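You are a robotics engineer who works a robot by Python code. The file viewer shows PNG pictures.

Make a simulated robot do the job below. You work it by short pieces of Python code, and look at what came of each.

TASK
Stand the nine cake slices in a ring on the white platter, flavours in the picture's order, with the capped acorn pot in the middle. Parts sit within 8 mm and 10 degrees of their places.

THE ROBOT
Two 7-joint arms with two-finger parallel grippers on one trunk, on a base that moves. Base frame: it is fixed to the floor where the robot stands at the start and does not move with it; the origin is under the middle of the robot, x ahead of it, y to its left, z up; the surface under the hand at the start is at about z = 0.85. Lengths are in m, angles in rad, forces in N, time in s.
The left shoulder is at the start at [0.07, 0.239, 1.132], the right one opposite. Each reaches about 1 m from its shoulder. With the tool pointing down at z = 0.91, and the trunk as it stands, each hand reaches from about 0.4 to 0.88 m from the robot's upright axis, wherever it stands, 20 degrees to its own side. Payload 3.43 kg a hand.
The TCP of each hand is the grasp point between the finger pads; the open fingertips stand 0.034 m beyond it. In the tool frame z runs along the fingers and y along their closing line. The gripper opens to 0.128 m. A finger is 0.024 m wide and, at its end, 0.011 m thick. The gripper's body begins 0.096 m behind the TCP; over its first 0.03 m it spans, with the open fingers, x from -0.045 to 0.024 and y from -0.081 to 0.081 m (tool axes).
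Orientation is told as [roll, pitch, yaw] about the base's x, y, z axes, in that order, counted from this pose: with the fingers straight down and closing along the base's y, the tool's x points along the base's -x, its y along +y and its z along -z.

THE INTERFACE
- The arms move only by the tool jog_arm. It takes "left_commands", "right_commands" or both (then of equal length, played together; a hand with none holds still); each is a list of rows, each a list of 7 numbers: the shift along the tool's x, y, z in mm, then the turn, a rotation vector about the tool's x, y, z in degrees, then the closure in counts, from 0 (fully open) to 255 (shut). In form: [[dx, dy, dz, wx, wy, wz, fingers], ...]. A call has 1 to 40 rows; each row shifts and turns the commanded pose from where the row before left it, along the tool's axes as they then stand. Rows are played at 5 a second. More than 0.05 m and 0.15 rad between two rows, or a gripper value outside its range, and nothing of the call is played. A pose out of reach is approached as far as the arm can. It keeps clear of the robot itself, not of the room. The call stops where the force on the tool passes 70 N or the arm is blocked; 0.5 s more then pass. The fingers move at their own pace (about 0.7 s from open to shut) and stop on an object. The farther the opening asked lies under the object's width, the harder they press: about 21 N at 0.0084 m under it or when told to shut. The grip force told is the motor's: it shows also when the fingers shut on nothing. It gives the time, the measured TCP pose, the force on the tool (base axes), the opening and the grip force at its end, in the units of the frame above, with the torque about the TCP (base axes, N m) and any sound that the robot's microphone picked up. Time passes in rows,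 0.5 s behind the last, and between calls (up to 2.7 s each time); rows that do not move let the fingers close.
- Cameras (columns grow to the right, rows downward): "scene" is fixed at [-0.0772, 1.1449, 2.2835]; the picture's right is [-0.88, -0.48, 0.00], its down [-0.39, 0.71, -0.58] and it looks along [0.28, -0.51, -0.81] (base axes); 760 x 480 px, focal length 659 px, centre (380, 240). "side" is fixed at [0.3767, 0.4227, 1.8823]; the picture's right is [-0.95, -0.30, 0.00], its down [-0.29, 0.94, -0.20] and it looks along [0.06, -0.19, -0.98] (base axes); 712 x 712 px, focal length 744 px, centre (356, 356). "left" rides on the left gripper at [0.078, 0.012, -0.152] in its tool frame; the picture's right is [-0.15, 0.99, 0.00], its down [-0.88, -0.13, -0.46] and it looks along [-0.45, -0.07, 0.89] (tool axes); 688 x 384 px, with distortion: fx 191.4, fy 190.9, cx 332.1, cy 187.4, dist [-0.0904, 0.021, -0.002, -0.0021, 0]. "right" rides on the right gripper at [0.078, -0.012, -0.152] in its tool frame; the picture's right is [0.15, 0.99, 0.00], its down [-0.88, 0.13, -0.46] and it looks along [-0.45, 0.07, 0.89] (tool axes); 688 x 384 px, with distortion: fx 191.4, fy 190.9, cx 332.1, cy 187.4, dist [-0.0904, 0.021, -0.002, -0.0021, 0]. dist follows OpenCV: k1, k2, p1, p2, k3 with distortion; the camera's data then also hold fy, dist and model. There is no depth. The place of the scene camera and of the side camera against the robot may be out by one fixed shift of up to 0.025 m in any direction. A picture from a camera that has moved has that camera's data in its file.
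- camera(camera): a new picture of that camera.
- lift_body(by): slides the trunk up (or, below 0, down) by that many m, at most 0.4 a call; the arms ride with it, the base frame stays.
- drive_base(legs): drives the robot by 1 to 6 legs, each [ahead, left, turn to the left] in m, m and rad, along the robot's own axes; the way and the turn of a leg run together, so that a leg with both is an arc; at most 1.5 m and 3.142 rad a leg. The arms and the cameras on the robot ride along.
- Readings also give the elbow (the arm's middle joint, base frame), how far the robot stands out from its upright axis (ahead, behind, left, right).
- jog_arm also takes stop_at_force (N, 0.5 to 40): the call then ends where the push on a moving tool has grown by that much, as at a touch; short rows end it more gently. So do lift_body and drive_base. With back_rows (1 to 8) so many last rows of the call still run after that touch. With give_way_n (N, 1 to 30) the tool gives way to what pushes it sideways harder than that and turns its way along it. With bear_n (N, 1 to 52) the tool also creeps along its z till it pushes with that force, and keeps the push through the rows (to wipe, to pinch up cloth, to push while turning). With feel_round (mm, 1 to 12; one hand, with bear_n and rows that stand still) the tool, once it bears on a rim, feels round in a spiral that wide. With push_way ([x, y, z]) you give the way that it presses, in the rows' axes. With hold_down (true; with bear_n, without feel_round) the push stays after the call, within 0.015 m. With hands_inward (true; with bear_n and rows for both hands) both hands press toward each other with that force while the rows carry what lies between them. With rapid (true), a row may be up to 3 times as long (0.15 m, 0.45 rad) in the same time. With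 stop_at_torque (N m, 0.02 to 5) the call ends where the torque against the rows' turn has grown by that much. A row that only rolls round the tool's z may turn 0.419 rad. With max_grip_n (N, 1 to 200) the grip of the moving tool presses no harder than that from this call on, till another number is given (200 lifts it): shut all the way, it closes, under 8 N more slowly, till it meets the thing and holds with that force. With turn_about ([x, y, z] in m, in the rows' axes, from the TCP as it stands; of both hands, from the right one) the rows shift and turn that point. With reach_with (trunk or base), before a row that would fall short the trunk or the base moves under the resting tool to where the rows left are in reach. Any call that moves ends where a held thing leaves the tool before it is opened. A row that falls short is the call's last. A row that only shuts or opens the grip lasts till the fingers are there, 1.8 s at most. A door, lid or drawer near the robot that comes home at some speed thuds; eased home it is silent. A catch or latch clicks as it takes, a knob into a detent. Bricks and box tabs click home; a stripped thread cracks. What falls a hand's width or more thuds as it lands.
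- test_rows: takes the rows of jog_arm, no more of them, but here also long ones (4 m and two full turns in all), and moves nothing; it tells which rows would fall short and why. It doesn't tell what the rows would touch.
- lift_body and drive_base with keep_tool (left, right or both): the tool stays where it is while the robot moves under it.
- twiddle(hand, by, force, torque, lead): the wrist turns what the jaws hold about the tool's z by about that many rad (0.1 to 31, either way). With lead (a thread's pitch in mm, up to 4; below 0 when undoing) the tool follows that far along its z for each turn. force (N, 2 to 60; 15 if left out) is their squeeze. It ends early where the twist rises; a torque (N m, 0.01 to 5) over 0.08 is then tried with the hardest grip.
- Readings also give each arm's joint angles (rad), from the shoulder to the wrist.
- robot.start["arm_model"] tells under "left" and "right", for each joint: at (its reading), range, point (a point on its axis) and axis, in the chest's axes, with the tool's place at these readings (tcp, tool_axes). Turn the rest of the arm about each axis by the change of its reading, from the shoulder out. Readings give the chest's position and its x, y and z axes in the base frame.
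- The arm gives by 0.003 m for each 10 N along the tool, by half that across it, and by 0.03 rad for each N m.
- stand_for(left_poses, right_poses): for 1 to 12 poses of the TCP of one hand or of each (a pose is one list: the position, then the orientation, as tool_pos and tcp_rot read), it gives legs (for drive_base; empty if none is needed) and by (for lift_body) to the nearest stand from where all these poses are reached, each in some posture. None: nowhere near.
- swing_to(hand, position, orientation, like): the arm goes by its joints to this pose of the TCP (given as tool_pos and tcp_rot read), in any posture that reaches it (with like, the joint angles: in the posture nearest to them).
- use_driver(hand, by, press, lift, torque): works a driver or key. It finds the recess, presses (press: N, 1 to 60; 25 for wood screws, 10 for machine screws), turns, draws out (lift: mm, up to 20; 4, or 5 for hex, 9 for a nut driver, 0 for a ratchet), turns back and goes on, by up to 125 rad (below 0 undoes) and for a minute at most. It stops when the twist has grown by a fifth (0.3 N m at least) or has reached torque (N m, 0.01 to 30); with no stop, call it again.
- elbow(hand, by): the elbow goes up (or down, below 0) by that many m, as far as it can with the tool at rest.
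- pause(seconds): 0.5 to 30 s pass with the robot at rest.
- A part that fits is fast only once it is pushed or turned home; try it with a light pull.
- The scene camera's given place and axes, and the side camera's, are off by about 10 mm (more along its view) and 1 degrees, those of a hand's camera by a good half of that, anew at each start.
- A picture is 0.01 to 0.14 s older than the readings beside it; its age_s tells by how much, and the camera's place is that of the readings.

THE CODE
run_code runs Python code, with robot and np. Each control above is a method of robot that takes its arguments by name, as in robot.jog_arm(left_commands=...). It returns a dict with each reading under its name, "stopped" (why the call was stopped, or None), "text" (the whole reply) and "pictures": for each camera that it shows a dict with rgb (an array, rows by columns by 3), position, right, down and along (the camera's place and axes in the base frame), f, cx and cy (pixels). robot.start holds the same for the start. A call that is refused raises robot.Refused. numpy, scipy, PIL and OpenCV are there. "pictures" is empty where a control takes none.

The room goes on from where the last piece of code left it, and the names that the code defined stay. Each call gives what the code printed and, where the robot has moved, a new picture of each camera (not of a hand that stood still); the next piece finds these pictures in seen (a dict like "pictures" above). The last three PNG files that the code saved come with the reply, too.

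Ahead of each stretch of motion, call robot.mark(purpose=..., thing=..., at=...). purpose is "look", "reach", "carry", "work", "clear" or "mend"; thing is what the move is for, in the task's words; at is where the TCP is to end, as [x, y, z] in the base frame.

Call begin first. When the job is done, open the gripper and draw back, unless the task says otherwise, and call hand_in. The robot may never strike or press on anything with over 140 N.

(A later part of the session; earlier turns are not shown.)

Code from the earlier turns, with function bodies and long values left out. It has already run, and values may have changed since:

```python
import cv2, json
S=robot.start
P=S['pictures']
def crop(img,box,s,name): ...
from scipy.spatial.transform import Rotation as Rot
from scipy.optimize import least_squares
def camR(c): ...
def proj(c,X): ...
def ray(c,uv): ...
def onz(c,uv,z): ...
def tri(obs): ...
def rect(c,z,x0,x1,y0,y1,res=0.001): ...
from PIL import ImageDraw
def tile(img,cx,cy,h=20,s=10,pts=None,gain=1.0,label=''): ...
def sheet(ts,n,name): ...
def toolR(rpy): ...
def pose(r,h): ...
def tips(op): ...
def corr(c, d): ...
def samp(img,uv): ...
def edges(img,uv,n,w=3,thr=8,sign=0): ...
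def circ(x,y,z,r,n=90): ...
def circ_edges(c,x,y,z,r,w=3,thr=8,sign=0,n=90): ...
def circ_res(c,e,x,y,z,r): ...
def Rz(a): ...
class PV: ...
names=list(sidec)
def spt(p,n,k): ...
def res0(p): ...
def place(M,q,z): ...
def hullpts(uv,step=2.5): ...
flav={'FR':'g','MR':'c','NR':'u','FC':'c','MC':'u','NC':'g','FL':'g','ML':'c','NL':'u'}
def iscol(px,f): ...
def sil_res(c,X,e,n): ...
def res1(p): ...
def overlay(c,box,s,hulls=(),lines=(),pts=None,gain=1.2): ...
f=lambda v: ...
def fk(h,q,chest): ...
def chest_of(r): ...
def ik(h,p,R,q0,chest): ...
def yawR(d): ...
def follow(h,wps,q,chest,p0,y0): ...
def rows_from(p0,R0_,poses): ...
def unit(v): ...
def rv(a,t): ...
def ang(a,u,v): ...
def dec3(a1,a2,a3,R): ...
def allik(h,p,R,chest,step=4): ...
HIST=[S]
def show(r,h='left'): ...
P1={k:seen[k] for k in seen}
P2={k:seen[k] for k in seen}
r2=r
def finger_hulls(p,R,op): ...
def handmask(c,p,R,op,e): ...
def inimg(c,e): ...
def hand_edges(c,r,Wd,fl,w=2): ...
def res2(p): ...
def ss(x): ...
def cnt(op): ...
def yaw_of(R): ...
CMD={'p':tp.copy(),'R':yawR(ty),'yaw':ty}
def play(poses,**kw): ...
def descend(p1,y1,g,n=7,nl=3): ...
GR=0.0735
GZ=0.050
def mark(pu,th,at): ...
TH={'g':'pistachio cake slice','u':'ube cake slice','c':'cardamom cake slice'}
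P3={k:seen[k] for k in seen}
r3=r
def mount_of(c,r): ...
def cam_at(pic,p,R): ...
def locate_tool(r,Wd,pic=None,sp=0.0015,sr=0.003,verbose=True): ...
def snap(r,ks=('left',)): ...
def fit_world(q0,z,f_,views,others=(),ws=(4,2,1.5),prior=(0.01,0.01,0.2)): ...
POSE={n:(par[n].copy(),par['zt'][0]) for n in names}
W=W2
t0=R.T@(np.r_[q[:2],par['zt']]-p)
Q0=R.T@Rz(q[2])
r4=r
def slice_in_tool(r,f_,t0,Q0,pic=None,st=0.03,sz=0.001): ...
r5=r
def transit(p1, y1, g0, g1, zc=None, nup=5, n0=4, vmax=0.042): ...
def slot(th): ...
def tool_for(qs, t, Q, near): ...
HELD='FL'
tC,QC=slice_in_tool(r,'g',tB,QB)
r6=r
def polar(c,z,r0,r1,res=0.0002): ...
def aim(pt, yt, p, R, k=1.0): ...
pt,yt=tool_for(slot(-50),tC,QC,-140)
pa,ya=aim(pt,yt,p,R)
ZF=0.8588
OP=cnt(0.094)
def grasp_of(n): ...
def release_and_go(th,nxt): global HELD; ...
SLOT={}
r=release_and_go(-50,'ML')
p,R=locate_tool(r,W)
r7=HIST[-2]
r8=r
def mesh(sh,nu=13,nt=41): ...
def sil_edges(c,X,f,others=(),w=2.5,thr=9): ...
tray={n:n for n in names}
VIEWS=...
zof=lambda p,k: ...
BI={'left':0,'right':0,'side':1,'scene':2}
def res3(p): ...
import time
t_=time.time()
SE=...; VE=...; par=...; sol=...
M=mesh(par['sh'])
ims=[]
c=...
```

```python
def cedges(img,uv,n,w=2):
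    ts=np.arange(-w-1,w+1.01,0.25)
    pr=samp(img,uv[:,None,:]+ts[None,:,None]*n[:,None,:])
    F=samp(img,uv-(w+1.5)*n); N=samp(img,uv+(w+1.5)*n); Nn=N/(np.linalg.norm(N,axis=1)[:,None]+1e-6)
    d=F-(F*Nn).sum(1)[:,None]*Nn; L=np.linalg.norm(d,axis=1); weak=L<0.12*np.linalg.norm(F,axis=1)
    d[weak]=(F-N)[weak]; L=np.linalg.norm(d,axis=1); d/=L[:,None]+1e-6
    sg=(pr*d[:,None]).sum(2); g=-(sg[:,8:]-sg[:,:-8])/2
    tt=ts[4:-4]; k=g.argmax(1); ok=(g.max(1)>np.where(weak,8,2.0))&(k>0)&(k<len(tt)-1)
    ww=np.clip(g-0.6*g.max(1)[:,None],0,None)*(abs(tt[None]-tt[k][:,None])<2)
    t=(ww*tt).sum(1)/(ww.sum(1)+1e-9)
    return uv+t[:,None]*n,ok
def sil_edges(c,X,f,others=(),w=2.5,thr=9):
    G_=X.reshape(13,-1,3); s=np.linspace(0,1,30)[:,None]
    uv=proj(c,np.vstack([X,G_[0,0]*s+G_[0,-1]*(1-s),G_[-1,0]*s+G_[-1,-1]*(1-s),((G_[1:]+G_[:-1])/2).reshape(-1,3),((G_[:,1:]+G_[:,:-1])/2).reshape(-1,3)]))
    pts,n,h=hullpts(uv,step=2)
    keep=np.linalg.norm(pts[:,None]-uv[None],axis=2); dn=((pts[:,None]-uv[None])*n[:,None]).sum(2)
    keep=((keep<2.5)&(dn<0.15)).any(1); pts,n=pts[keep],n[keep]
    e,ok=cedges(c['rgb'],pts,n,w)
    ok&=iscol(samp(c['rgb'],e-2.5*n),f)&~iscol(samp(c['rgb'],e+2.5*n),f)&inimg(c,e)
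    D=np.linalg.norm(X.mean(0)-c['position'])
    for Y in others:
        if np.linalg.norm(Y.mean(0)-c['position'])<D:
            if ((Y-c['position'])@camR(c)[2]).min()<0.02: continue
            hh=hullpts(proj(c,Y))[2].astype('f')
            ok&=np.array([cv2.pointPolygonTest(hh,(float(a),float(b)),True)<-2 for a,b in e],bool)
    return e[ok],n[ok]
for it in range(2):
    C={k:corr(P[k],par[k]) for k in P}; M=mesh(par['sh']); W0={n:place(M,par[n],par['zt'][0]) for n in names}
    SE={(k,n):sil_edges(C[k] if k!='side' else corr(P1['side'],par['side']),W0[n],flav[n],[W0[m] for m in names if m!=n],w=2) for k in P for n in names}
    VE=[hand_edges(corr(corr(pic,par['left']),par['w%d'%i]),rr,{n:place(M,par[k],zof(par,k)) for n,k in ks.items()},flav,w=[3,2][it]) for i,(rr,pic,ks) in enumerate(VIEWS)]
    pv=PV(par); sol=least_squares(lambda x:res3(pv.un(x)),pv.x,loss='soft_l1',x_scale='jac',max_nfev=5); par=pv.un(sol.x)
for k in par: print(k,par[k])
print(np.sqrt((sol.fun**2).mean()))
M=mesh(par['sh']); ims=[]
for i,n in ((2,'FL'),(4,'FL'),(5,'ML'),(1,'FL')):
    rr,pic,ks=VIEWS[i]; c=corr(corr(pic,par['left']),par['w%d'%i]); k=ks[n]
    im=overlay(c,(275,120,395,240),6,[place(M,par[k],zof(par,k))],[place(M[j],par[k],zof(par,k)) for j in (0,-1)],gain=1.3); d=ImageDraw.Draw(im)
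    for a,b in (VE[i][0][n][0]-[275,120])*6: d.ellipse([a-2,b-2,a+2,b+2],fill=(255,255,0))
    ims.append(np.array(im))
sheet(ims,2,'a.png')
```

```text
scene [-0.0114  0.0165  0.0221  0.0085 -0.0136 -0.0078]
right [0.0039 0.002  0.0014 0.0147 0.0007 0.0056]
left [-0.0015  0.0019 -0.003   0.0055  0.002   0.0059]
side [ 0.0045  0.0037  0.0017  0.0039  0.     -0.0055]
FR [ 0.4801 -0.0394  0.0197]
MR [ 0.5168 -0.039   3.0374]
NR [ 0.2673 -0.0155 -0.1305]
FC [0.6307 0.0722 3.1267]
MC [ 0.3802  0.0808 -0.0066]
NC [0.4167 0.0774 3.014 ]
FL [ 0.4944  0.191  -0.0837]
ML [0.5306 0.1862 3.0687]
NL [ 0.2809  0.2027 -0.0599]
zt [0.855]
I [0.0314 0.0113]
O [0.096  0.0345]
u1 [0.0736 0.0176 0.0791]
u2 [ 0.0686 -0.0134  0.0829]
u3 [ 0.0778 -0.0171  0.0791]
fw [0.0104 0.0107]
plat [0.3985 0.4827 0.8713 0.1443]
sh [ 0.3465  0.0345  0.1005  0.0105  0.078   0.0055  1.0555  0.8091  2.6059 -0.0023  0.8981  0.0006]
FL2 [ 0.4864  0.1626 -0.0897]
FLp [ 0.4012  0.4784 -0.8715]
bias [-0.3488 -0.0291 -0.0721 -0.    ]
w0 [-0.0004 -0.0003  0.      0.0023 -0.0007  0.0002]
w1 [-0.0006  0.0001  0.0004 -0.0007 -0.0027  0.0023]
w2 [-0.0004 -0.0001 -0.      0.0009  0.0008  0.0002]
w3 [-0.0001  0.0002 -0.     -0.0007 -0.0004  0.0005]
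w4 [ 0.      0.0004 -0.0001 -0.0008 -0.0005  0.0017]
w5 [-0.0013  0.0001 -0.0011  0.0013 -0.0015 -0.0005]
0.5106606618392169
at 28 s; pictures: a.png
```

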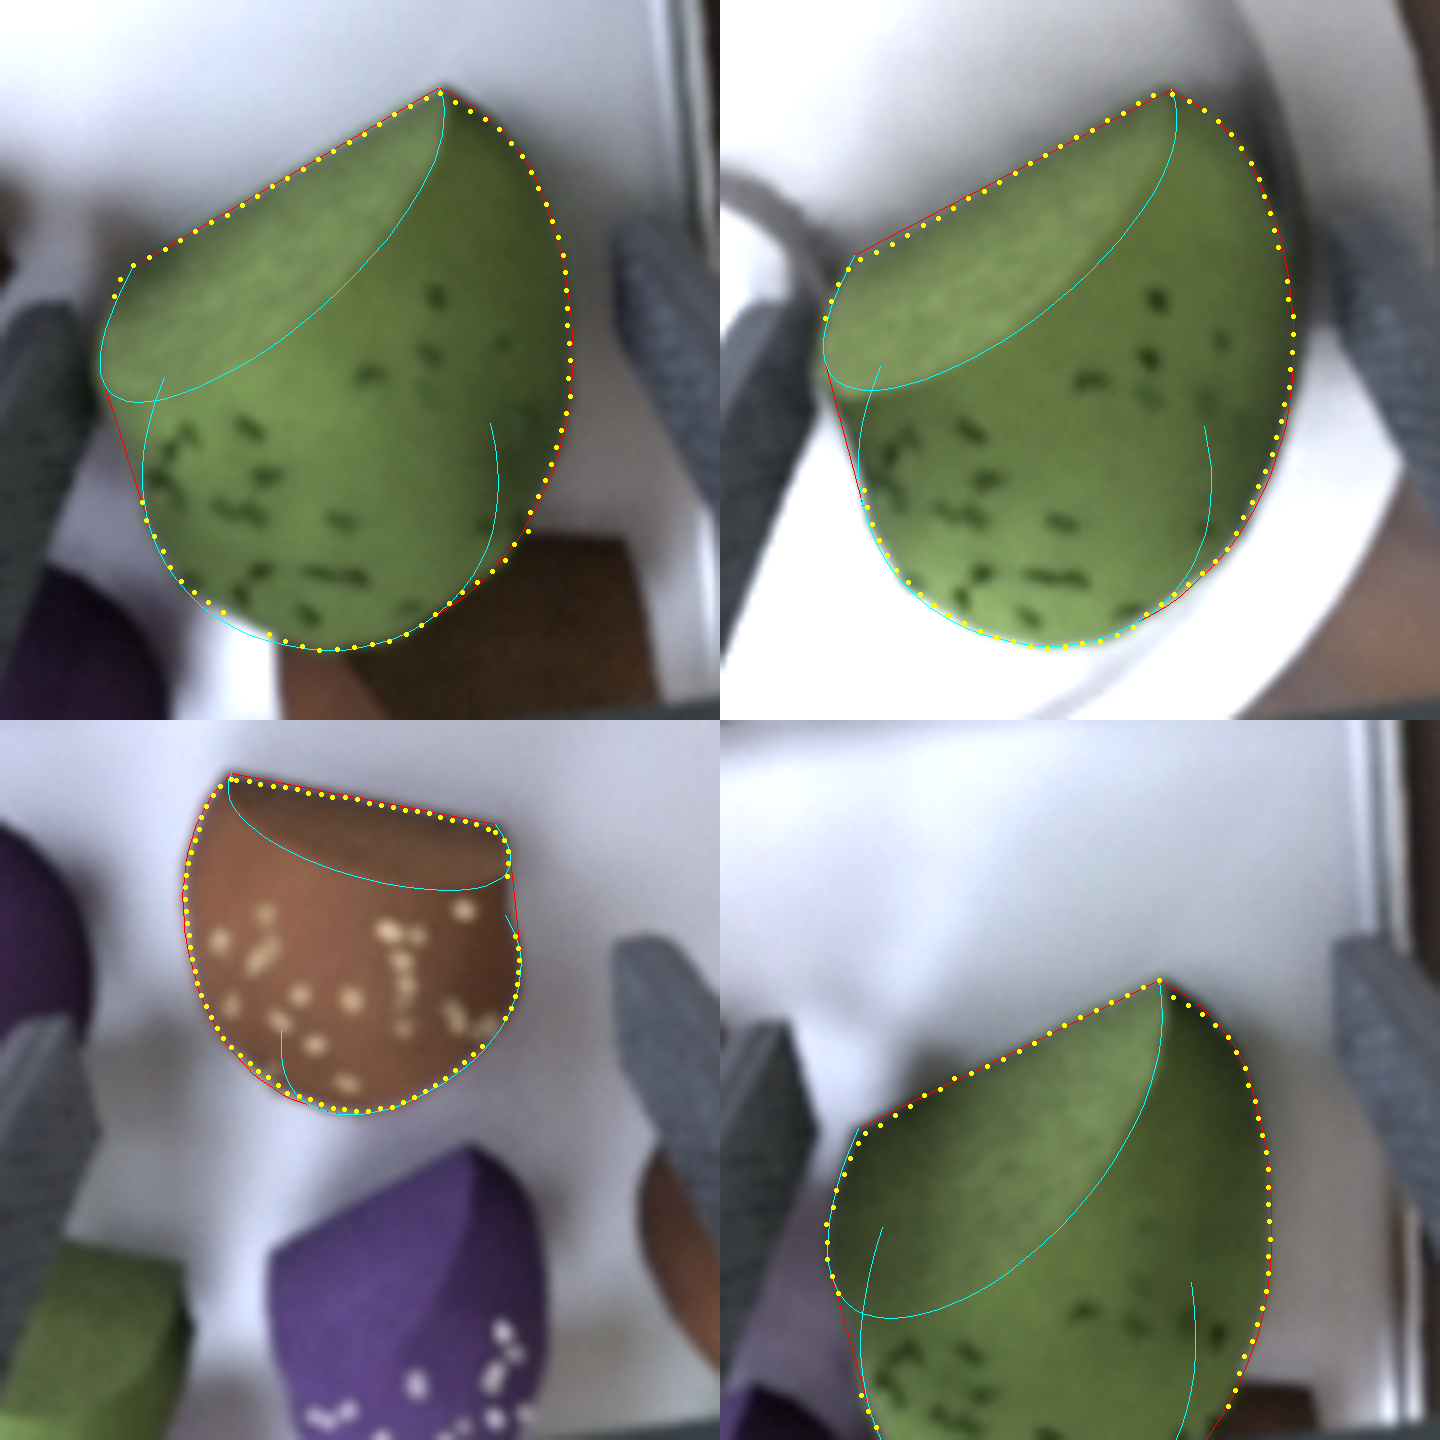

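```python
LUT=np.where(np.arange(256)/255<0.04045,np.arange(256)/255/12.92,((np.arange(256)/255+0.055)/1.055)**2.4)*255
def cedges(img,uv,n,w=2):
    lin=LUT[img]
    ts=np.arange(-w-1,w+1.01,0.25)
    pr=samp(lin,uv[:,None,:]+ts[None,:,None]*n[:,None,:])
    F=samp(lin,uv-(w+1)*n); N=samp(lin,uv+(w+1)*n); Nn=N/(np.linalg.norm(N,axis=1)[:,None]+1e-6)
    d=F-(F*Nn).sum(1)[:,None]*Nn; L=np.linalg.norm(d,axis=1)
    weak=(L<0.2*np.linalg.norm(F,axis=1))|(L<0.06*np.linalg.norm(N,axis=1))
    d[weak]=(F-N)[weak]; L=np.linalg.norm(d,axis=1); d/=L[:,None]+1e-6
    sg=(pr*d[:,None]).sum(2)
    pg=samp(img,uv[:,None,:]+ts[None,:,None]*n[:,None,:]); sg[weak]=(pg*d[:,None]).sum(2)[weak]
    g=-(sg[:,8:]-sg[:,:-8])/2
    tt=ts[4:-4]; k=g.argmax(1); ok=(g.max(1)>np.where(weak,8,0.8))&(k>0)&(k<len(tt)-1)
    ww=np.clip(g-0.6*g.max(1)[:,None],0,None)*(abs(tt[None]-tt[k][:,None])<2)
    t=(ww*tt).sum(1)/(ww.sum(1)+1e-9)
    # blend with the brightness edge where the two agree
    e2,ok2=edges(img,uv,n,w,9); t2=((e2-uv)*n).sum(1); both=ok&ok2&(abs(t2-t)<1.2)
    t=np.where(both,(t+t2)/2,t+0.2)
    return uv+t[:,None]*n,ok
def res4(p): return np.r_[res3(p),(p['sh'][0]-0.342)/0.0005]
for it in range(2):
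    C={k:corr(P[k],par[k]) for k in P}; M=mesh(par['sh']); W0={n:place(M,par[n],par['zt'][0]) for n in names}
    SE={(k,n):sil_edges(C[k] if k!='side' else corr(P1['side'],par['side']),W0[n],flav[n],[W0[m] for m in names if m!=n],w=2) for k in P for n in names}
    VE=[hand_edges(corr(corr(pic,par['left']),par['w%d'%i]),rr,{n:place(M,par[k],zof(par,k)) for n,k in ks.items()},flav,w=2) for i,(rr,pic,ks) in enumerate(VIEWS)]
    pv=PV(par); sol=least_squares(lambda x:res4(pv.un(x)),pv.x,loss='soft_l1',x_scale='jac',max_nfev=6); par=pv.un(sol.x)
for k in par: print(k,par[k])
print(np.sqrt((sol.fun**2).mean()))
M=mesh(par['sh']); print(M[...,0].min(),M[...,0].max(),M[...,1].max(),M[...,2].max())
ms=[mount_of(P['left'],S)]+[mount_of(pic,rr) for rr,pic,_ in VIEWS]
MT=np.mean([m[0] for m in ms],0); MRot=Rot.from_matrix([m[1] for m in ms]).mean().as_matrix(); print(MT)
for rr in (r4,r5,r6,HIST[-4],HIST[-3],r7): slice_in_tool(rr,'g',t0,Q0,st=0.01)
```

```text
scene [-0.0034  0.0114  0.0193  0.0054 -0.0187 -0.0101]
right [ 0.0042  0.0009  0.0015  0.01   -0.0002  0.0014]
left [-0.0011  0.0002 -0.0025  0.0025  0.0027  0.0018]
side [ 0.0066  0.0019  0.0024  0.0023 -0.003  -0.0082]
FR [ 0.4805 -0.0398  0.0224]
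MR [ 0.5209 -0.0391  3.0429]
NR [ 0.2669 -0.0167 -0.1225]
FC [0.6345 0.073  3.1325]
MC [ 0.38    0.0808 -0.0159]
NC [0.4207 0.0777 3.0271]
FL [ 0.4937  0.1914 -0.0832]
ML [0.5342 0.1863 3.0721]
NL [ 0.2799  0.2017 -0.0567]
zt [0.8533]
I [0.0334 0.0115]
O [0.0981 0.0346]
u1 [0.0753 0.0181 0.0799]
u2 [ 0.0704 -0.0129  0.0836]
u3 [ 0.0797 -0.0166  0.0798]
fw [0.0103 0.0102]
plat [0.3988 0.4827 0.8697 0.1446]
sh [ 0.342   0.0358  0.1031  0.0105  0.0772  0.007   1.1622  0.7937  2.6202 -0.0019  0.9163 -0.0003]
FL2 [ 0.4857  0.1618 -0.0699]
FLp [ 0.3972  0.4776 -0.8272]
bias [ 0.0992  0.2569 -0.0345  0.    ]
w0 [-0.     -0.0004  0.0003  0.0025  0.0004  0.0012]
w1 [-0.0001 -0.0002  0.0004 -0.0017 -0.0005  0.0017]
w2 [ 0.0004 -0.0002  0.0002  0.0015  0.0018 -0.0012]
w3 [-0.0003  0.0002  0.0001  0.0001 -0.0002  0.002 ]
w4 [-0.0003  0.0002  0.0003 -0.0001 -0.0004  0.0027]
w5 [-0.0005 -0.0001 -0.0006  0.001  -0.0013 -0.0008]
0.611498466389734
0.033632691734524885 0.1135938284902486 0.03458637537837641 0.08413066323713438
[ 0.0786  0.0105 -0.1549]
   slice shift mm [-0.5  0.7  0.5] deg [-0.1  0.1  1.9] n 71 rms 0.45 centre in tool [ 0.1  0.5 29.9] x axis [0.032 0.999 0.003] z [-0.008  0.004 -1.   ]
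   slice shift mm [-0.   0.5  0.9] deg [-0.1  0.1  2. ] n 59 rms 0.48 centre in tool [-0.1  1.  29.6] x axis [0.034 0.999 0.004] z [-0.007  0.005 -1.   ]
   slice shift mm [-0.1  0.2  0.3] deg [0.7 0.  2.4] n 62 rms 0.53 centre in tool [-0.4  0.9 30.2] x axis [0.042 0.999 0.002] z [-0.02   0.003 -1.   ]
   slice shift mm [-0.3  0.  -0. ] deg [ 0.6 -0.1  1.6] n 62 rms 0.4 centre in tool [-0.5  0.7 30.4] x axis [ 0.028  1.    -0.   ] z [-0.019  0.    -1.   ]
   slice shift mm [-0.1  0.1  0.1] deg [0.3 0.1 1.5] n 63 rms 0.39 centre in tool [-0.5  0.9 30.3] x axis [0.026 1.    0.004] z [-0.014  0.004 -1.   ]
   slice shift mm [-0.4  0.2  0.4] deg [0.3 0.1 2.2] n 77 rms 0.51 centre in tool [-0.4  0.5 30.1] x axis [0.038 0.999 0.003] z [-0.014  0.004 -1.   ]
at 28 s; pictures: none, as the robot has not moved
```

```python
def cedges(img,uv,n,w=2):
    ts=np.arange(-w-1,w+1.01,0.25)
    pr=samp(img,uv[:,None,:]+ts[None,:,None]*n[:,None,:])
    F=samp(img,uv-(w+1.5)*n); N=samp(img,uv+(w+1.5)*n); Nn=N/(np.linalg.norm(N,axis=1)[:,None]+1e-6)
    d=F-(F*Nn).sum(1)[:,None]*Nn; L=np.linalg.norm(d,axis=1); weak=L<0.12*np.linalg.norm(F,axis=1)
    d[weak]=(F-N)[weak]; L=np.linalg.norm(d,axis=1); d/=L[:,None]+1e-6
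    sg=(pr*d[:,None]).sum(2); g=-(sg[:,8:]-sg[:,:-8])/2
    tt=ts[4:-4]; k=g.argmax(1); ok=(g.max(1)>np.where(weak,8,2.0))&(k>0)&(k<len(tt)-1)
    ww=np.clip(g-0.6*g.max(1)[:,None],0,None)*(abs(tt[None]-tt[k][:,None])<2)
    t=(ww*tt).sum(1)/(ww.sum(1)+1e-9)+0.45
    e2,ok2=edges(img,uv,n,w,9); t2=((e2-uv)*n).sum(1); both=ok2&(abs(t2-t)<0.9)
    return uv+np.where(both,t2,t)[:,None]*n,ok|both
for it in range(2):
    C={k:corr(P[k],par[k]) for k in P}; M=mesh(par['sh']); W0={n:place(M,par[n],par['zt'][0]) for n in names}
    SE={(k,n):sil_edges(C[k] if k!='side' else corr(P1['side'],par['side']),W0[n],flav[n],[W0[m] for m in names if m!=n],w=2) for k in P for n in names}
    VE=[hand_edges(corr(corr(pic,par['left']),par['w%d'%i]),rr,{n:place(M,par[k],zof(par,k)) for n,k in ks.items()},flav,w=2) for i,(rr,pic,ks) in enumerate(VIEWS)]
    pv=PV(par); sol=least_squares(lambda x:res4(pv.un(x)),pv.x,loss='soft_l1',x_scale='jac',max_nfev=6); par=pv.un(sol.x)
for k in par: print(k,par[k])
print(np.sqrt((sol.fun**2).mean()))
M=mesh(par['sh']); print(M[...,0].min(),M[...,0].max(),M[...,1].max(),M[...,2].max())
C={k:corr(P[k],par[k]) for k in P}
ms=[mount_of(P['left'],S)]+[mount_of(pic,rr) for rr,pic,_ in VIEWS]
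MT=np.mean([m[0] for m in ms],0); MRot=Rot.from_matrix([m[1] for m in ms]).mean().as_matrix(); print(MT)
for rr in (r4,r5,r6,r7): slice_in_tool(rr,'g',t0,Q0,st=0.01)
ZF=par['zt'][0]+0.0065; PC=par['plat'][:2].copy()
POSE={n:(par[n].copy(),par['zt'][0]) for n in names}; POSE['FL']=(par['FLp'].copy(),ZF); W={n:place(M,*POSE[n]) for n in names}
def pick(n,r):
    global HELD,INH,ZPICK
    p,R=locate_tool(r,W); c=cam_at(r['pictures']['left'],p,R)
    q,k,e=fit_world(*POSE[n],flav[n],[(c,r)],[W[m] for m in W if m!=n])
    gp,gy=grasp_of(n); g2=place(np.array([GR,0,0]),q,0)[0]
    assert k>35 and np.linalg.norm(g2[:2]-gp[:2])<0.003,'slice not where expected'
    gp[:2]=g2[:2]; pa,ya=aim(gp,gy,p,R); pa[2]-=0.7*(p[2]-CMD['p'][2])
    mark('reach',TH[flav[n]],pa); r=play(descend(pa,ya,OP,n=6,nl=2)); snap(r)
    p,R=locate_tool(r,W); q,z=POSE[n]
    t,Q=slice_in_tool(r,flav[n],R.T@(np.r_[q[:2],z]-p),R.T@Rz(q[2]),st=0.005)
    assert np.abs((t+Q@[GR,0,0.02])[:2]).max()<0.003,'off centre'
    r=play([(CMD['p'],CMD['R'],255)],max_grip_n=12); snap(r); assert 0.075<r['left_opening']<0.083
    INH=slice_in_tool(r,flav[n],t,Q,st=0.005); HELD=n; W.pop(n); ZPICK=(p[2]+r['left_tool_pos'][2]+HIST[-2]['left_tool_pos'][2])/3
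    return r
r=pick('ML',r8)
```

```text
scene [-0.0078  0.0119  0.0189  0.0053 -0.016  -0.0101]
right [0.0039 0.0017 0.0018 0.0128 0.0006 0.0022]
left [-0.0014  0.0005 -0.0025  0.0037  0.0037  0.0031]
side [ 0.0059  0.0021  0.0017  0.0023 -0.0021 -0.008 ]
FR [ 0.4806 -0.0394  0.0164]
MR [ 0.5198 -0.0392  3.0427]
NR [ 0.2673 -0.0167 -0.1234]
FC [0.6335 0.0722 3.1265]
MC [ 0.3802  0.0808 -0.0126]
NC [0.4194 0.0773 3.0232]
FL [ 0.4942  0.1913 -0.0832]
ML [0.5331 0.1862 3.0692]
NL [ 0.2803  0.2022 -0.0594]
zt [0.8528]
I [0.0326 0.0114]
O [0.0975 0.0346]
u1 [0.0747 0.0179 0.0799]
u2 [ 0.0698 -0.0131  0.0838]
u3 [ 0.0791 -0.0168  0.0801]
fw [0.0103 0.0104]
plat [0.3986 0.483  0.8695 0.1447]
sh [ 0.342   0.0353  0.1028  0.0101  0.0778  0.0067  1.1118  0.7782  2.5599 -0.0022  0.9168 -0.0011]
FL2 [ 0.4863  0.1634 -0.1005]
FLp [ 0.3987  0.4783 -0.8391]
bias [0.028  0.1756 0.124  0.    ]
w0 [-0.     -0.0002  0.0001  0.0024  0.      0.0009]
w1 [-0.0002 -0.0002  0.0003 -0.002  -0.0008  0.0021]
w2 [ 0.0002 -0.0001  0.      0.0005  0.0015 -0.0003]
w3 [-0.0004  0.0002  0.0002 -0.0001 -0.0008  0.0009]
w4 [-0.0003  0.0002  0.0004 -0.     -0.0012  0.0018]
w5 [-0.0007  0.0001 -0.0008  0.001  -0.0016 -0.0003]
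0.45230445412756415
0.03321620451662985 0.11283735875988546 0.034461136306730804 0.0845719171957651
[ 0.0784  0.0101 -0.155 ]
   slice shift mm [-0.   0.7  0.1] deg [0.1 0.4 0.7] n 80 rms 0.48 centre in tool [ 0.1  0.9 30.3] x axis [0.011 1.    0.009] z [-0.01   0.009 -1.   ]
   slice shift mm [0.5 0.2 0.1] deg [0.1 0.  2. ] n 66 rms 0.41 centre in tool [-0.4  1.4 30.3] x axis [0.034 0.999 0.003] z [-0.011  0.003 -1.   ]
   slice shift mm [ 0.5 -0.1 -0.5] deg [-0.1 -0.   1.2] n 66 rms 0.56 centre in tool [-0.6  1.5 31. ] x axis [0.02  1.    0.001] z [-0.007  0.001 -1.   ]
   slice shift mm [0.3 1.  0.5] deg [-0.1  0.1  1.2] n 81 rms 0.41 centre in tool [ 0.4  1.3 29.9] x axis [0.021 1.    0.004] z [-0.007  0.004 -1.   ]
   tool vs reading mm [-0.5  0.2  0.2] deg [ 0.06  0.01 -0.07] rms 0.28 n 254  vs cmd [-0.4 -0.  -1.5]
   fit [0.533  0.1863 3.0685] deg 175.8 centre moved mm [-0.   0.1] turn -0.0 n [81] rms 0.26
t 29.7 stop None pos [0.459, 0.1905, 0.9046] rot [  0.     0.29 -94.08] F [-0.2, -0.1, 0.1] T [-0.02, -0.03, 0.01] open 0.094 grip 0.1
   q [1.121, 0.702, -1.836, 1.965, 1.002, -1.227, -0.227] el [0.3801, 0.4902, 1.2731] chest [0.0058, 0.0006, 1.4331] []
   err mm [-1.1 -1.2 -0.3] deg [ 0.29 -0.02  0.02]
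   tool vs reading mm [ 0.6  0.6 -0.8] deg [-0.   -0.04 -0.09] rms 0.4 n 169  vs cmd [-0.6 -0.6 -1.1]
   slice shift mm [-0.  -0.1  0.1] deg [-0.  0. -0.] n 75 rms 0.37 centre in tool [ 0.4  0.2 30.9] x axis [-0. -1. -0.] z [ 0.004  0.    -1.   ]
t 31.4 stop None pos [0.4595, 0.1904, 0.9045] rot [ -0.11   0.17 -94.08] F [-0.2, 0.9, -0.4] T [-0.01, 0.0, 0.02] open 0.0787 grip 12.1
   q [1.121, 0.702, -1.834, 1.962, 1.007, -1.223, -0.232] el [0.3801, 0.4902, 1.2731] chest [0.0052, 0.0023, 1.433] []
   err mm [-0.6 -1.3 -0.4] deg [0.18 0.1  0.02]
   slice shift mm [ 1.   0.3 -0. ] deg [-0.  0. -0.] n 56 rms 0.31 centre in tool [ 0.1 -0.8 30.9] x axis [ 0. -1.  0.] z [ 0.003 -0.    -1.   ]
at 31 s; pictures: scene, left, side
```

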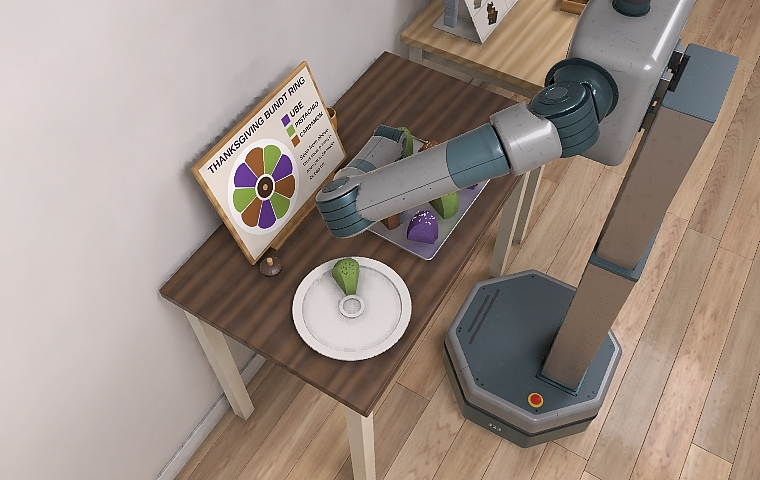

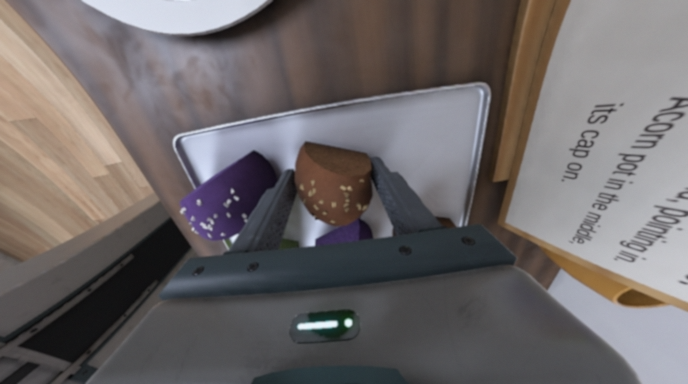

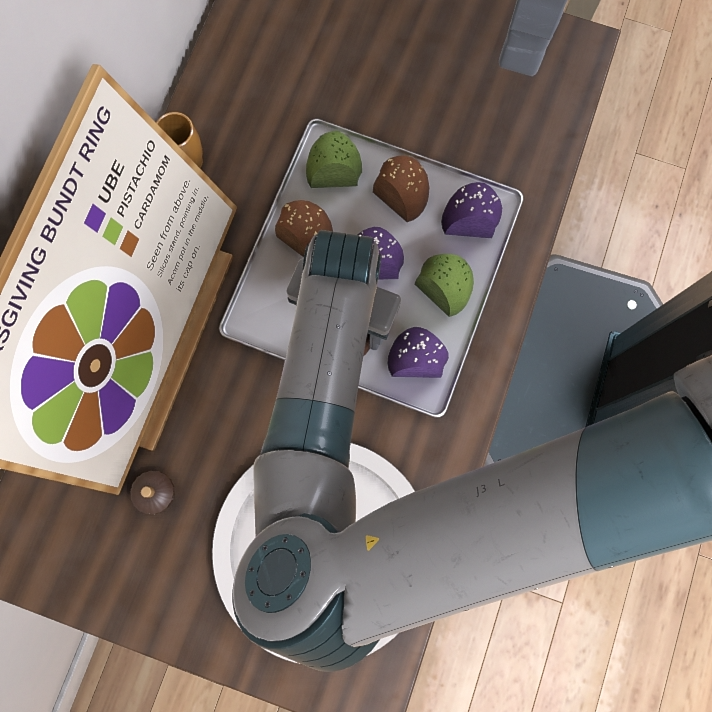

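```python
DOFF=0.004; GR=0.0725
def square(t,Q,k=0.3):
    # the pads square the slice up: keep only part of the seen turn
    cen=np.array([GR,0,0.02]); s=np.sign(Q[1,0]); Qn=np.array([[0,s,0],[s,0,0],[0,0,-1.]])
    w=Rot.from_matrix(Qn.T@Q).as_rotvec(); Q2=Qn@Rot.from_rotvec(w*(k if np.abs(w).max()<0.05 else 1)).as_matrix()
    return t+Q@cen-Q2@cen,Q2
def carry(th,near):
    global INH
    pp,py=tool_for(slot(th),*square(*INH),near); mark('carry',TH[flav[HELD]],pp)
    ps=transit(np.r_[pp[:2],1.005],py,255,255,zc=1.014,nup=6,n0=5); print('rows',len(ps))
    r=play(ps); snap(r,('left','side','scene')); assert r['stopped'] is None
    p,R=locate_tool(r,W); t,Q=slice_in_tool(r,flav[HELD],*INH,st=0.01)
    c=cam_at(r['pictures']['left'],p,R)
    for n in SLOT:
        print(n,SLOT[n],end=''); fit_world(slot(SLOT[n]),ZF,flav[n],[(c,r)],[W[m] for m in W if m!=n]+[M.reshape(-1,3)@(R@Q).T+p+R@t],ws=(3,2))
    return r,p,R,(t,Q)
r,p,R,INH2=carry(-10,80)
```

```text
rows 34
t 39.2 stop None pos [0.4747, 0.472, 1.0037] rot [ 0.11 -0.11 79.93] F [-0.1, 0.2, -1.4] T [0.0, -0.02, 0.0] open 0.0787 grip 12.3
   q [1.042, 1.283, -1.463, 1.918, 1.283, -1.251, 2.068] el [0.2035, 0.6385, 1.3566] chest [0.0052, 0.0033, 1.432] []
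   err mm [ 0.6  2.2 -1.3] deg [ 0.13  0.09 -0.07]
   tool vs reading mm [ 0.2 -1.3 -0.4] deg [-0.07  0.06 -0.04] rms 0.33 n 89  vs cmd [ 0.8  1.  -1.7]
   slice shift mm [ 0.2  0.2 -0.5] deg [-0.2  0.3 -0. ] n 58 rms 0.48 centre in tool [-0.1  0.  31.5] x axis [ 0.    -1.     0.005] z [-0.    -0.005 -1.   ]
FL -50   fit [ 0.3984  0.478  -0.8328] deg -47.7 centre moved mm [-0.6 -0.1] turn 2.3 n [83] rms 0.39
at 39 s; pictures: scene, left, side
```

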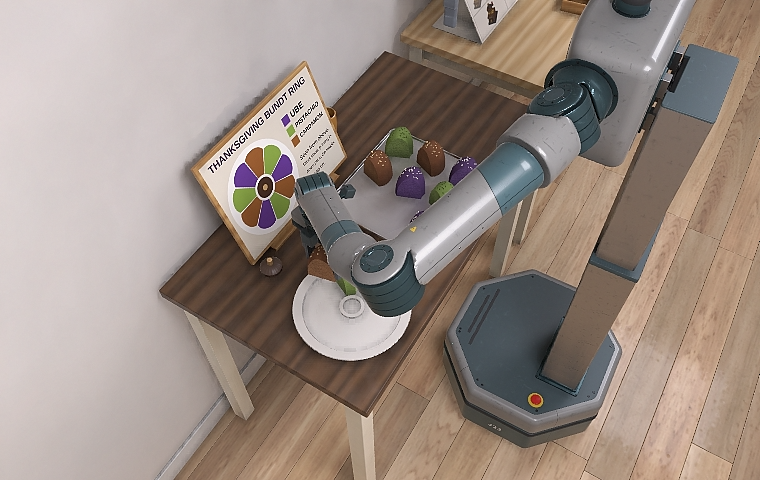

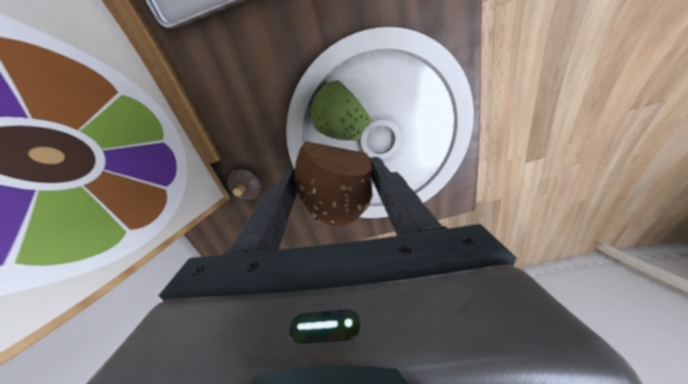

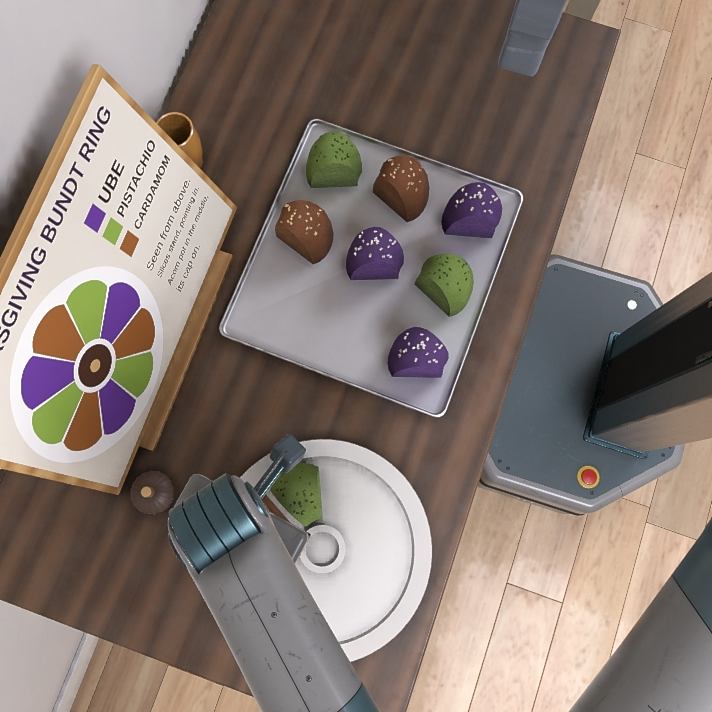

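```python
def blend(A,B):
    cen=np.array([GR,0,0.02]); Q=Rot.from_matrix([A[1],B[1]]).mean().as_matrix()
    return (A[0]+A[1]@cen+B[0]+B[1]@cen)/2-Q@cen,Q
def set_down(qs,r,p,R,H2,n=8):
    t,Q=square(*blend(INH,H2),k=0.6); pt,yt=tool_for(qs,t,Q,CMD['yaw']); pa,ya=aim(pt,yt,p,R)
    pa[2]=ZPICK+0.0062-((p[2]+r['left_tool_pos'][2])/2-CMD['p'][2])*0.7
    mark('carry',TH[flav[HELD]],pa); r=play(descend(pa,ya,255,n=n,nl=2)); snap(r)
    p,R=locate_tool(r,W); print('   off target mm',np.round((p-pt)*1000,1)); t2,Q2=slice_in_tool(r,flav[HELD],t,Q,st=0.01)
    return r
fit_world(slot(-50),ZF,'g',[(corr(r['pictures']['side'],par['side']),None)],ws=(3,2))
r=set_down(slot(-10),r,p,R,INH2)
crop(r['pictures']['left']['rgb'],(260,70,440,240),6,'a.png')
```

```text
fit [ 0.3983  0.4784 -0.8482] deg -48.6 centre moved mm [-1.5 -0.4] turn 1.4 n [74] rms 0.81
t 41.2 stop None pos [0.4727, 0.4683, 0.9106] rot [ 0.11 -0.11 79.93] F [0.4, 0.8, -1.4] T [0.03, -0.04, 0.0] open 0.0787 grip 12.1
   q [0.937, 1.189, -1.545, 1.773, 1.194, -1.08, 2.072] el [0.225, 0.6252, 1.3188] chest [0.0059, 0.0034, 1.4316] []
   err mm [-0.6 -0.4 -0.9] deg [ 0.13  0.09 -0.14]
   tool vs reading mm [ 1.2  0.7 -0.6] deg [-0.05  0.1  -0.04] rms 0.36 n 84  vs cmd [ 0.6  0.3 -1.5]
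   off target mm [-0.2 -0.6 -0.5]
   slice shift mm [ 0.3 -0.2  0.1] deg [-0.3 -0.   3. ] n 35 rms 0.51 centre in tool [ 0.3 -0.2 31.1] x axis [-0.052 -0.999  0.002] z [-0.004 -0.001 -1.   ]
at 41 s; pictures: scene, left, side, a.png
```

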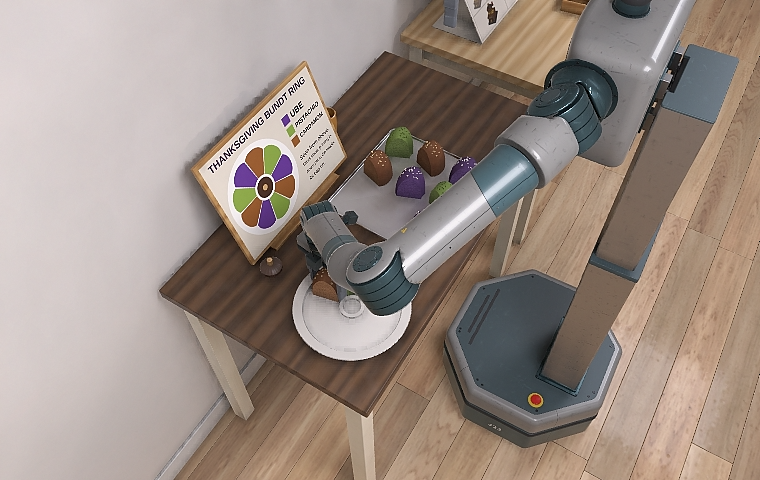

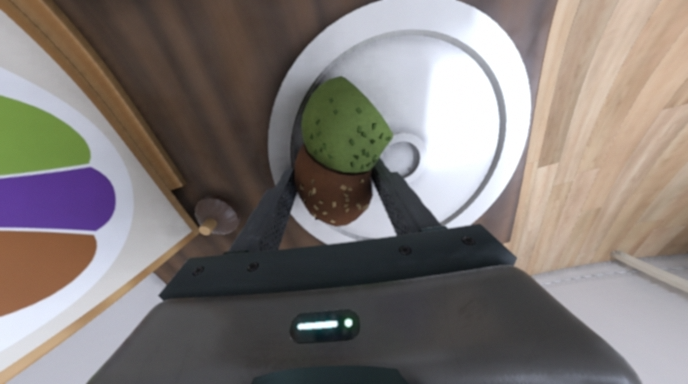

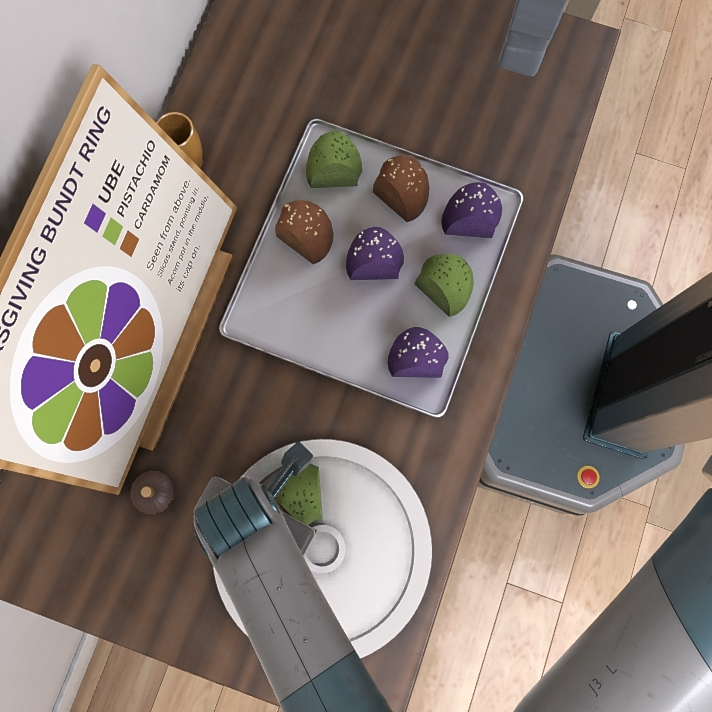

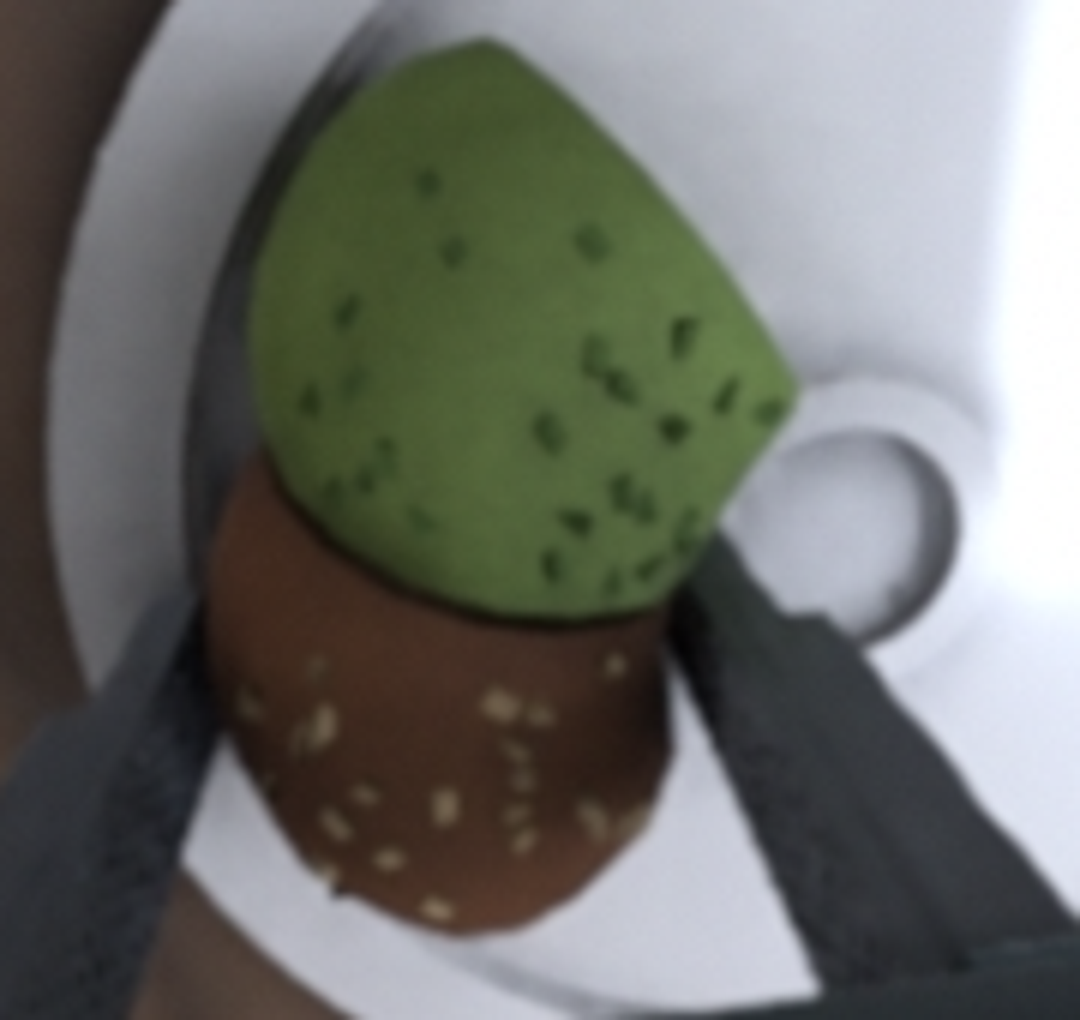

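```python
snap(r,('side','scene')); rb=HIST[-2]
def plat_fit(pic,k):
    c=corr(pic,par[k]); v=par['plat'].copy()
    for w in (3,1.5):
        e=circ_edges(c,*v,w=w,thr=25,sign=-1,n=180)
        s=least_squares(lambda d:circ_res(c,e,d[0],d[1],*v[2:])/0.3,v[:2],loss='cauchy',x_scale=0.001); v[:2]=s.x
    print('   platter',k,np.round((v[:2]-par['plat'][:2])*1000,1),len(e)); return v[:2]
for rr in (S,rb,r):
    for k in ('side','scene'): plat_fit(rr['pictures'][k],k)
fit_world(slot(-50),ZF,'g',[(corr(r['pictures']['side'],par['side']),None)],ws=(3,2))
p,R=locate_tool(r,{}); c=cam_at(r['pictures']['left'],p,R); fit_world(slot(-50),ZF,'g',[(c,r)],ws=(3,2))
sheet([tile(rr['pictures']['side']['rgb'],305,515,h=65,s=5) for rr in (rb,r)]+[tile(rr['pictures']['left']['rgb'],335,170,h=65,s=5,gain=1.6) for rr in (rb,r)],2,'a.png')
```

```text
platter side [-0.  0.] 122
   platter scene [-0.1  0. ] 130
   platter side [0. 0.] 103
   platter scene [-0.2  0.1] 112
   platter side [-0.  -0.1] 133
   platter scene [-0.2  0.1] 121
   fit [ 0.4023  0.4809 -0.9101] deg -52.1 centre moved mm [-1.  -0.8] turn -2.1 n [49] rms 1.25
   tool vs reading mm [ 0.5 -0.3  0.7] deg [-0.06 -0.04  0.  ] rms 0.19 n 59  vs cmd [-0.  -0.8 -0.2]
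   fit [ 0.3977  0.4769 -0.8314] deg -47.6 centre moved mm [-1.2 -1.1] turn 2.4 n [78] rms 0.6
at 41 s; pictures: a.png
```

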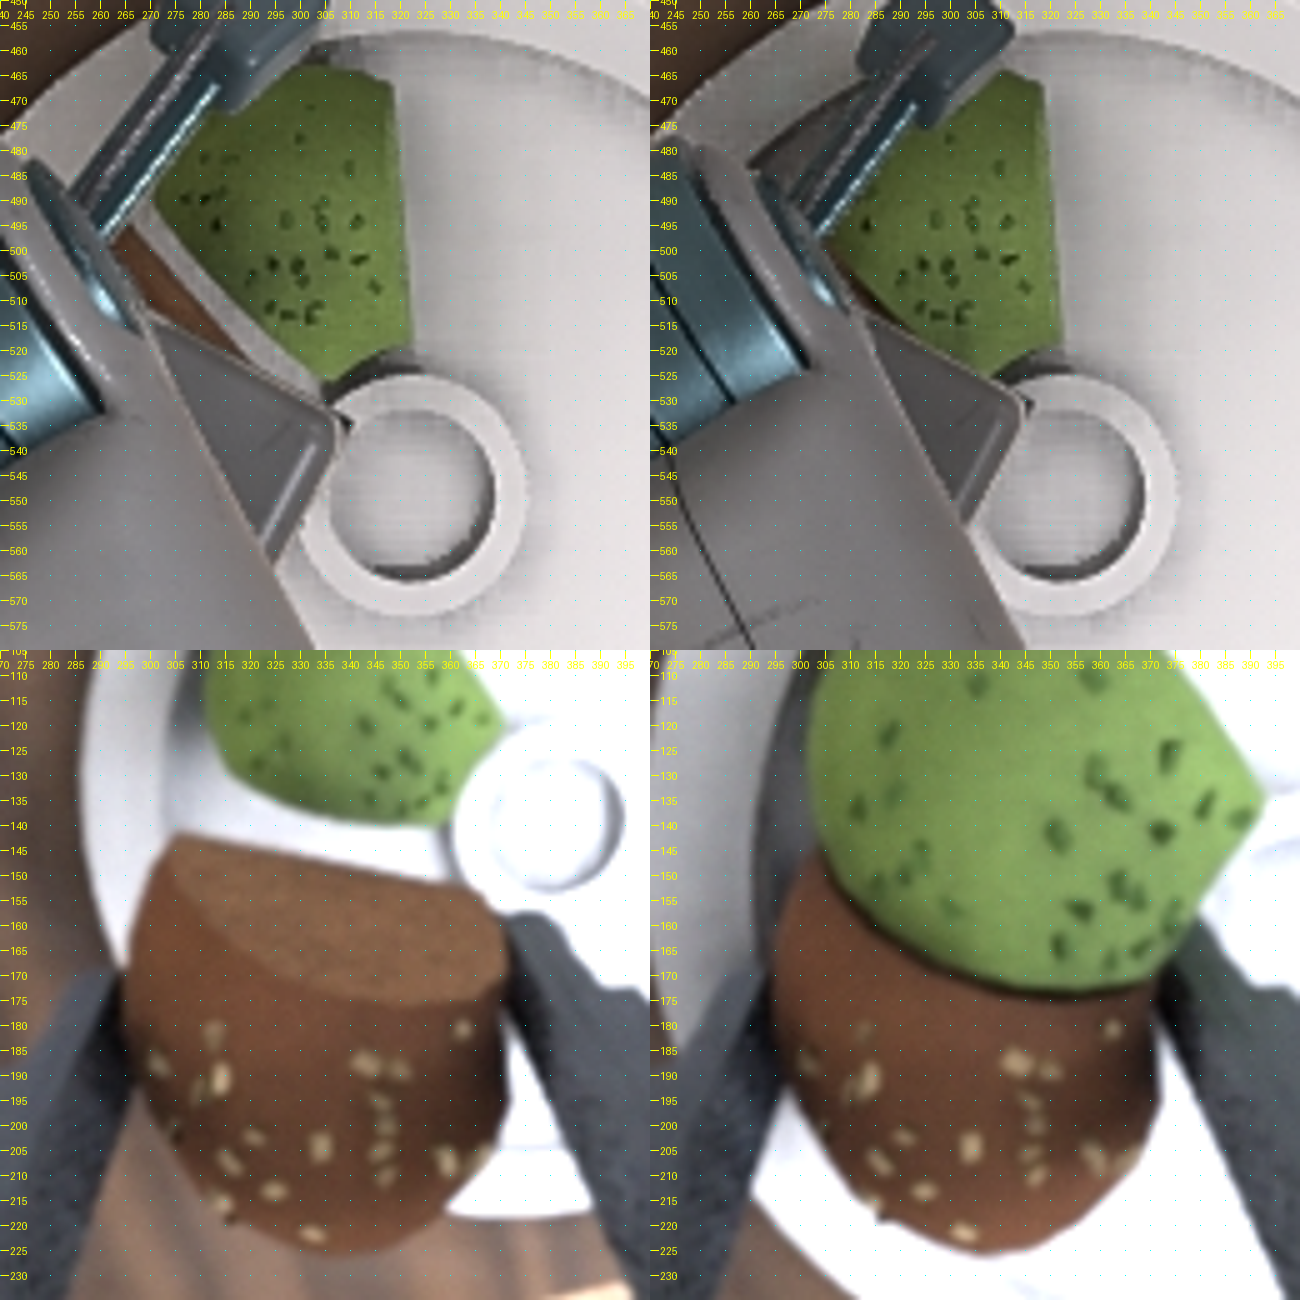

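```python
def release_and_go(th,nxt):
    global HELD
    n=HELD; mark('clear',TH[flav[n]],CMD['p'])
    r=play([(CMD['p'],CMD['R'],OP)]); snap(r)
    POSE[n]=(slot(th),ZF); W[n]=place(M,*POSE[n]); HELD=None; SLOT[n]=th
    if nxt is None: return r
    gp,gy=grasp_of(nxt); mark('reach',TH[flav[nxt]],gp)
    r=play(transit(np.r_[gp[:2],0.985],gy,OP,OP,zc=1.002,nup=5,n0=4)); snap(r,('left','scene','side')); assert r['stopped'] is None
    return r
r=release_and_go(-10,'NL')
overlay(corr(r['pictures']['scene'],par['scene']),(285,245,420,365),8,[W[n] for n in SLOT]).save('a.png')
r=pick('NL',r)
```

```text
t 42.1 stop None pos [0.4727, 0.4679, 0.9109] rot [ 0.23 -0.11 79.93] F [-0.2, 0.0, -0.2] T [-0.03, -0.03, -0.01] open 0.0939 grip 0.1
   q [0.937, 1.189, -1.545, 1.772, 1.196, -1.08, 2.07] el [0.225, 0.6252, 1.3188] chest [0.0059, 0.0033, 1.4317] []
   err mm [-0.6 -0.8 -0.6] deg [ 0.15  0.21 -0.14]
t 49.0 stop None pos [0.3536, 0.1979, 0.9849] rot [ -0.29  -0.29 -93.33] F [-0.7, -0.3, -0.6] T [0.0, -0.04, -0.02] open 0.0939 grip 0.1
   q [1.169, 0.805, -1.864, 2.389, 0.948, -1.4, 0.054] el [0.3588, 0.5255, 1.2992] chest [0.0059, 0.0024, 1.4309] []
   err mm [ 1.   0.1 -0.1] deg [-0.27  0.3   0.07]
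   tool vs reading mm [ 0.2 -0.4  0.1] deg [ 0.15  0.05 -0.03] rms 0.26 n 220  vs cmd [ 1.2 -0.3  0. ]
   fit [ 0.2803  0.2019 -0.0557] deg -3.2 centre moved mm [0. 0.] turn 0.2 n [77] rms 0.23
t 50.7 stop None pos [0.3503, 0.1991, 0.9033] rot [ -0.4   -0.17 -93.33] F [0.5, 0.2, 0.6] T [-0.03, 0.01, 0.0] open 0.0939 grip 0.0
   q [1.045, 0.768, -1.93, 2.229, 0.799, -1.288, 0.021] el [0.3486, 0.5155, 1.2582] chest [0.005, 0.0018, 1.4322] []
   err mm [-1.2  0.9 -0.5] deg [-0.15  0.41  0.09]
   tool vs reading mm [ 0.2 -1.4 -0.1] deg [-0.04 -0.08  0.04] rms 0.37 n 126  vs cmd [-0.9 -0.5 -0.6]
   slice shift mm [ 0.  -0.1  0. ] deg [0.1 0.  0.2] n 75 rms 0.4 centre in tool [ 0.3  2.3 30.3] x axis [ 0.001  1.    -0.005] z [-0.005 -0.005 -1.   ]
t 51.8 stop None pos [0.3506, 0.1995, 0.9032] rot [ -0.17  -0.17 -93.33] F [0.1, 0.1, 0.1] T [-0.02, 0.07, -0.04] open 0.0791 grip 12.4
   q [1.045, 0.77, -1.93, 2.229, 0.796, -1.288, 0.021] el [0.3488, 0.5179, 1.2574] chest [0.0051, 0.0016, 1.4321] []
   err mm [-0.9  1.3 -0.6] deg [-0.16  0.18  0.09]
   slice shift mm [-2.  -0.5 -0.1] deg [ 0.1  0.  -0.3] n 58 rms 0.4 centre in tool [-0.2  0.3 30.4] x axis [-0.005  1.    -0.004] z [-0.006 -0.004 -1.   ]
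at 52 s; pictures: scene, left, side, a.png
```

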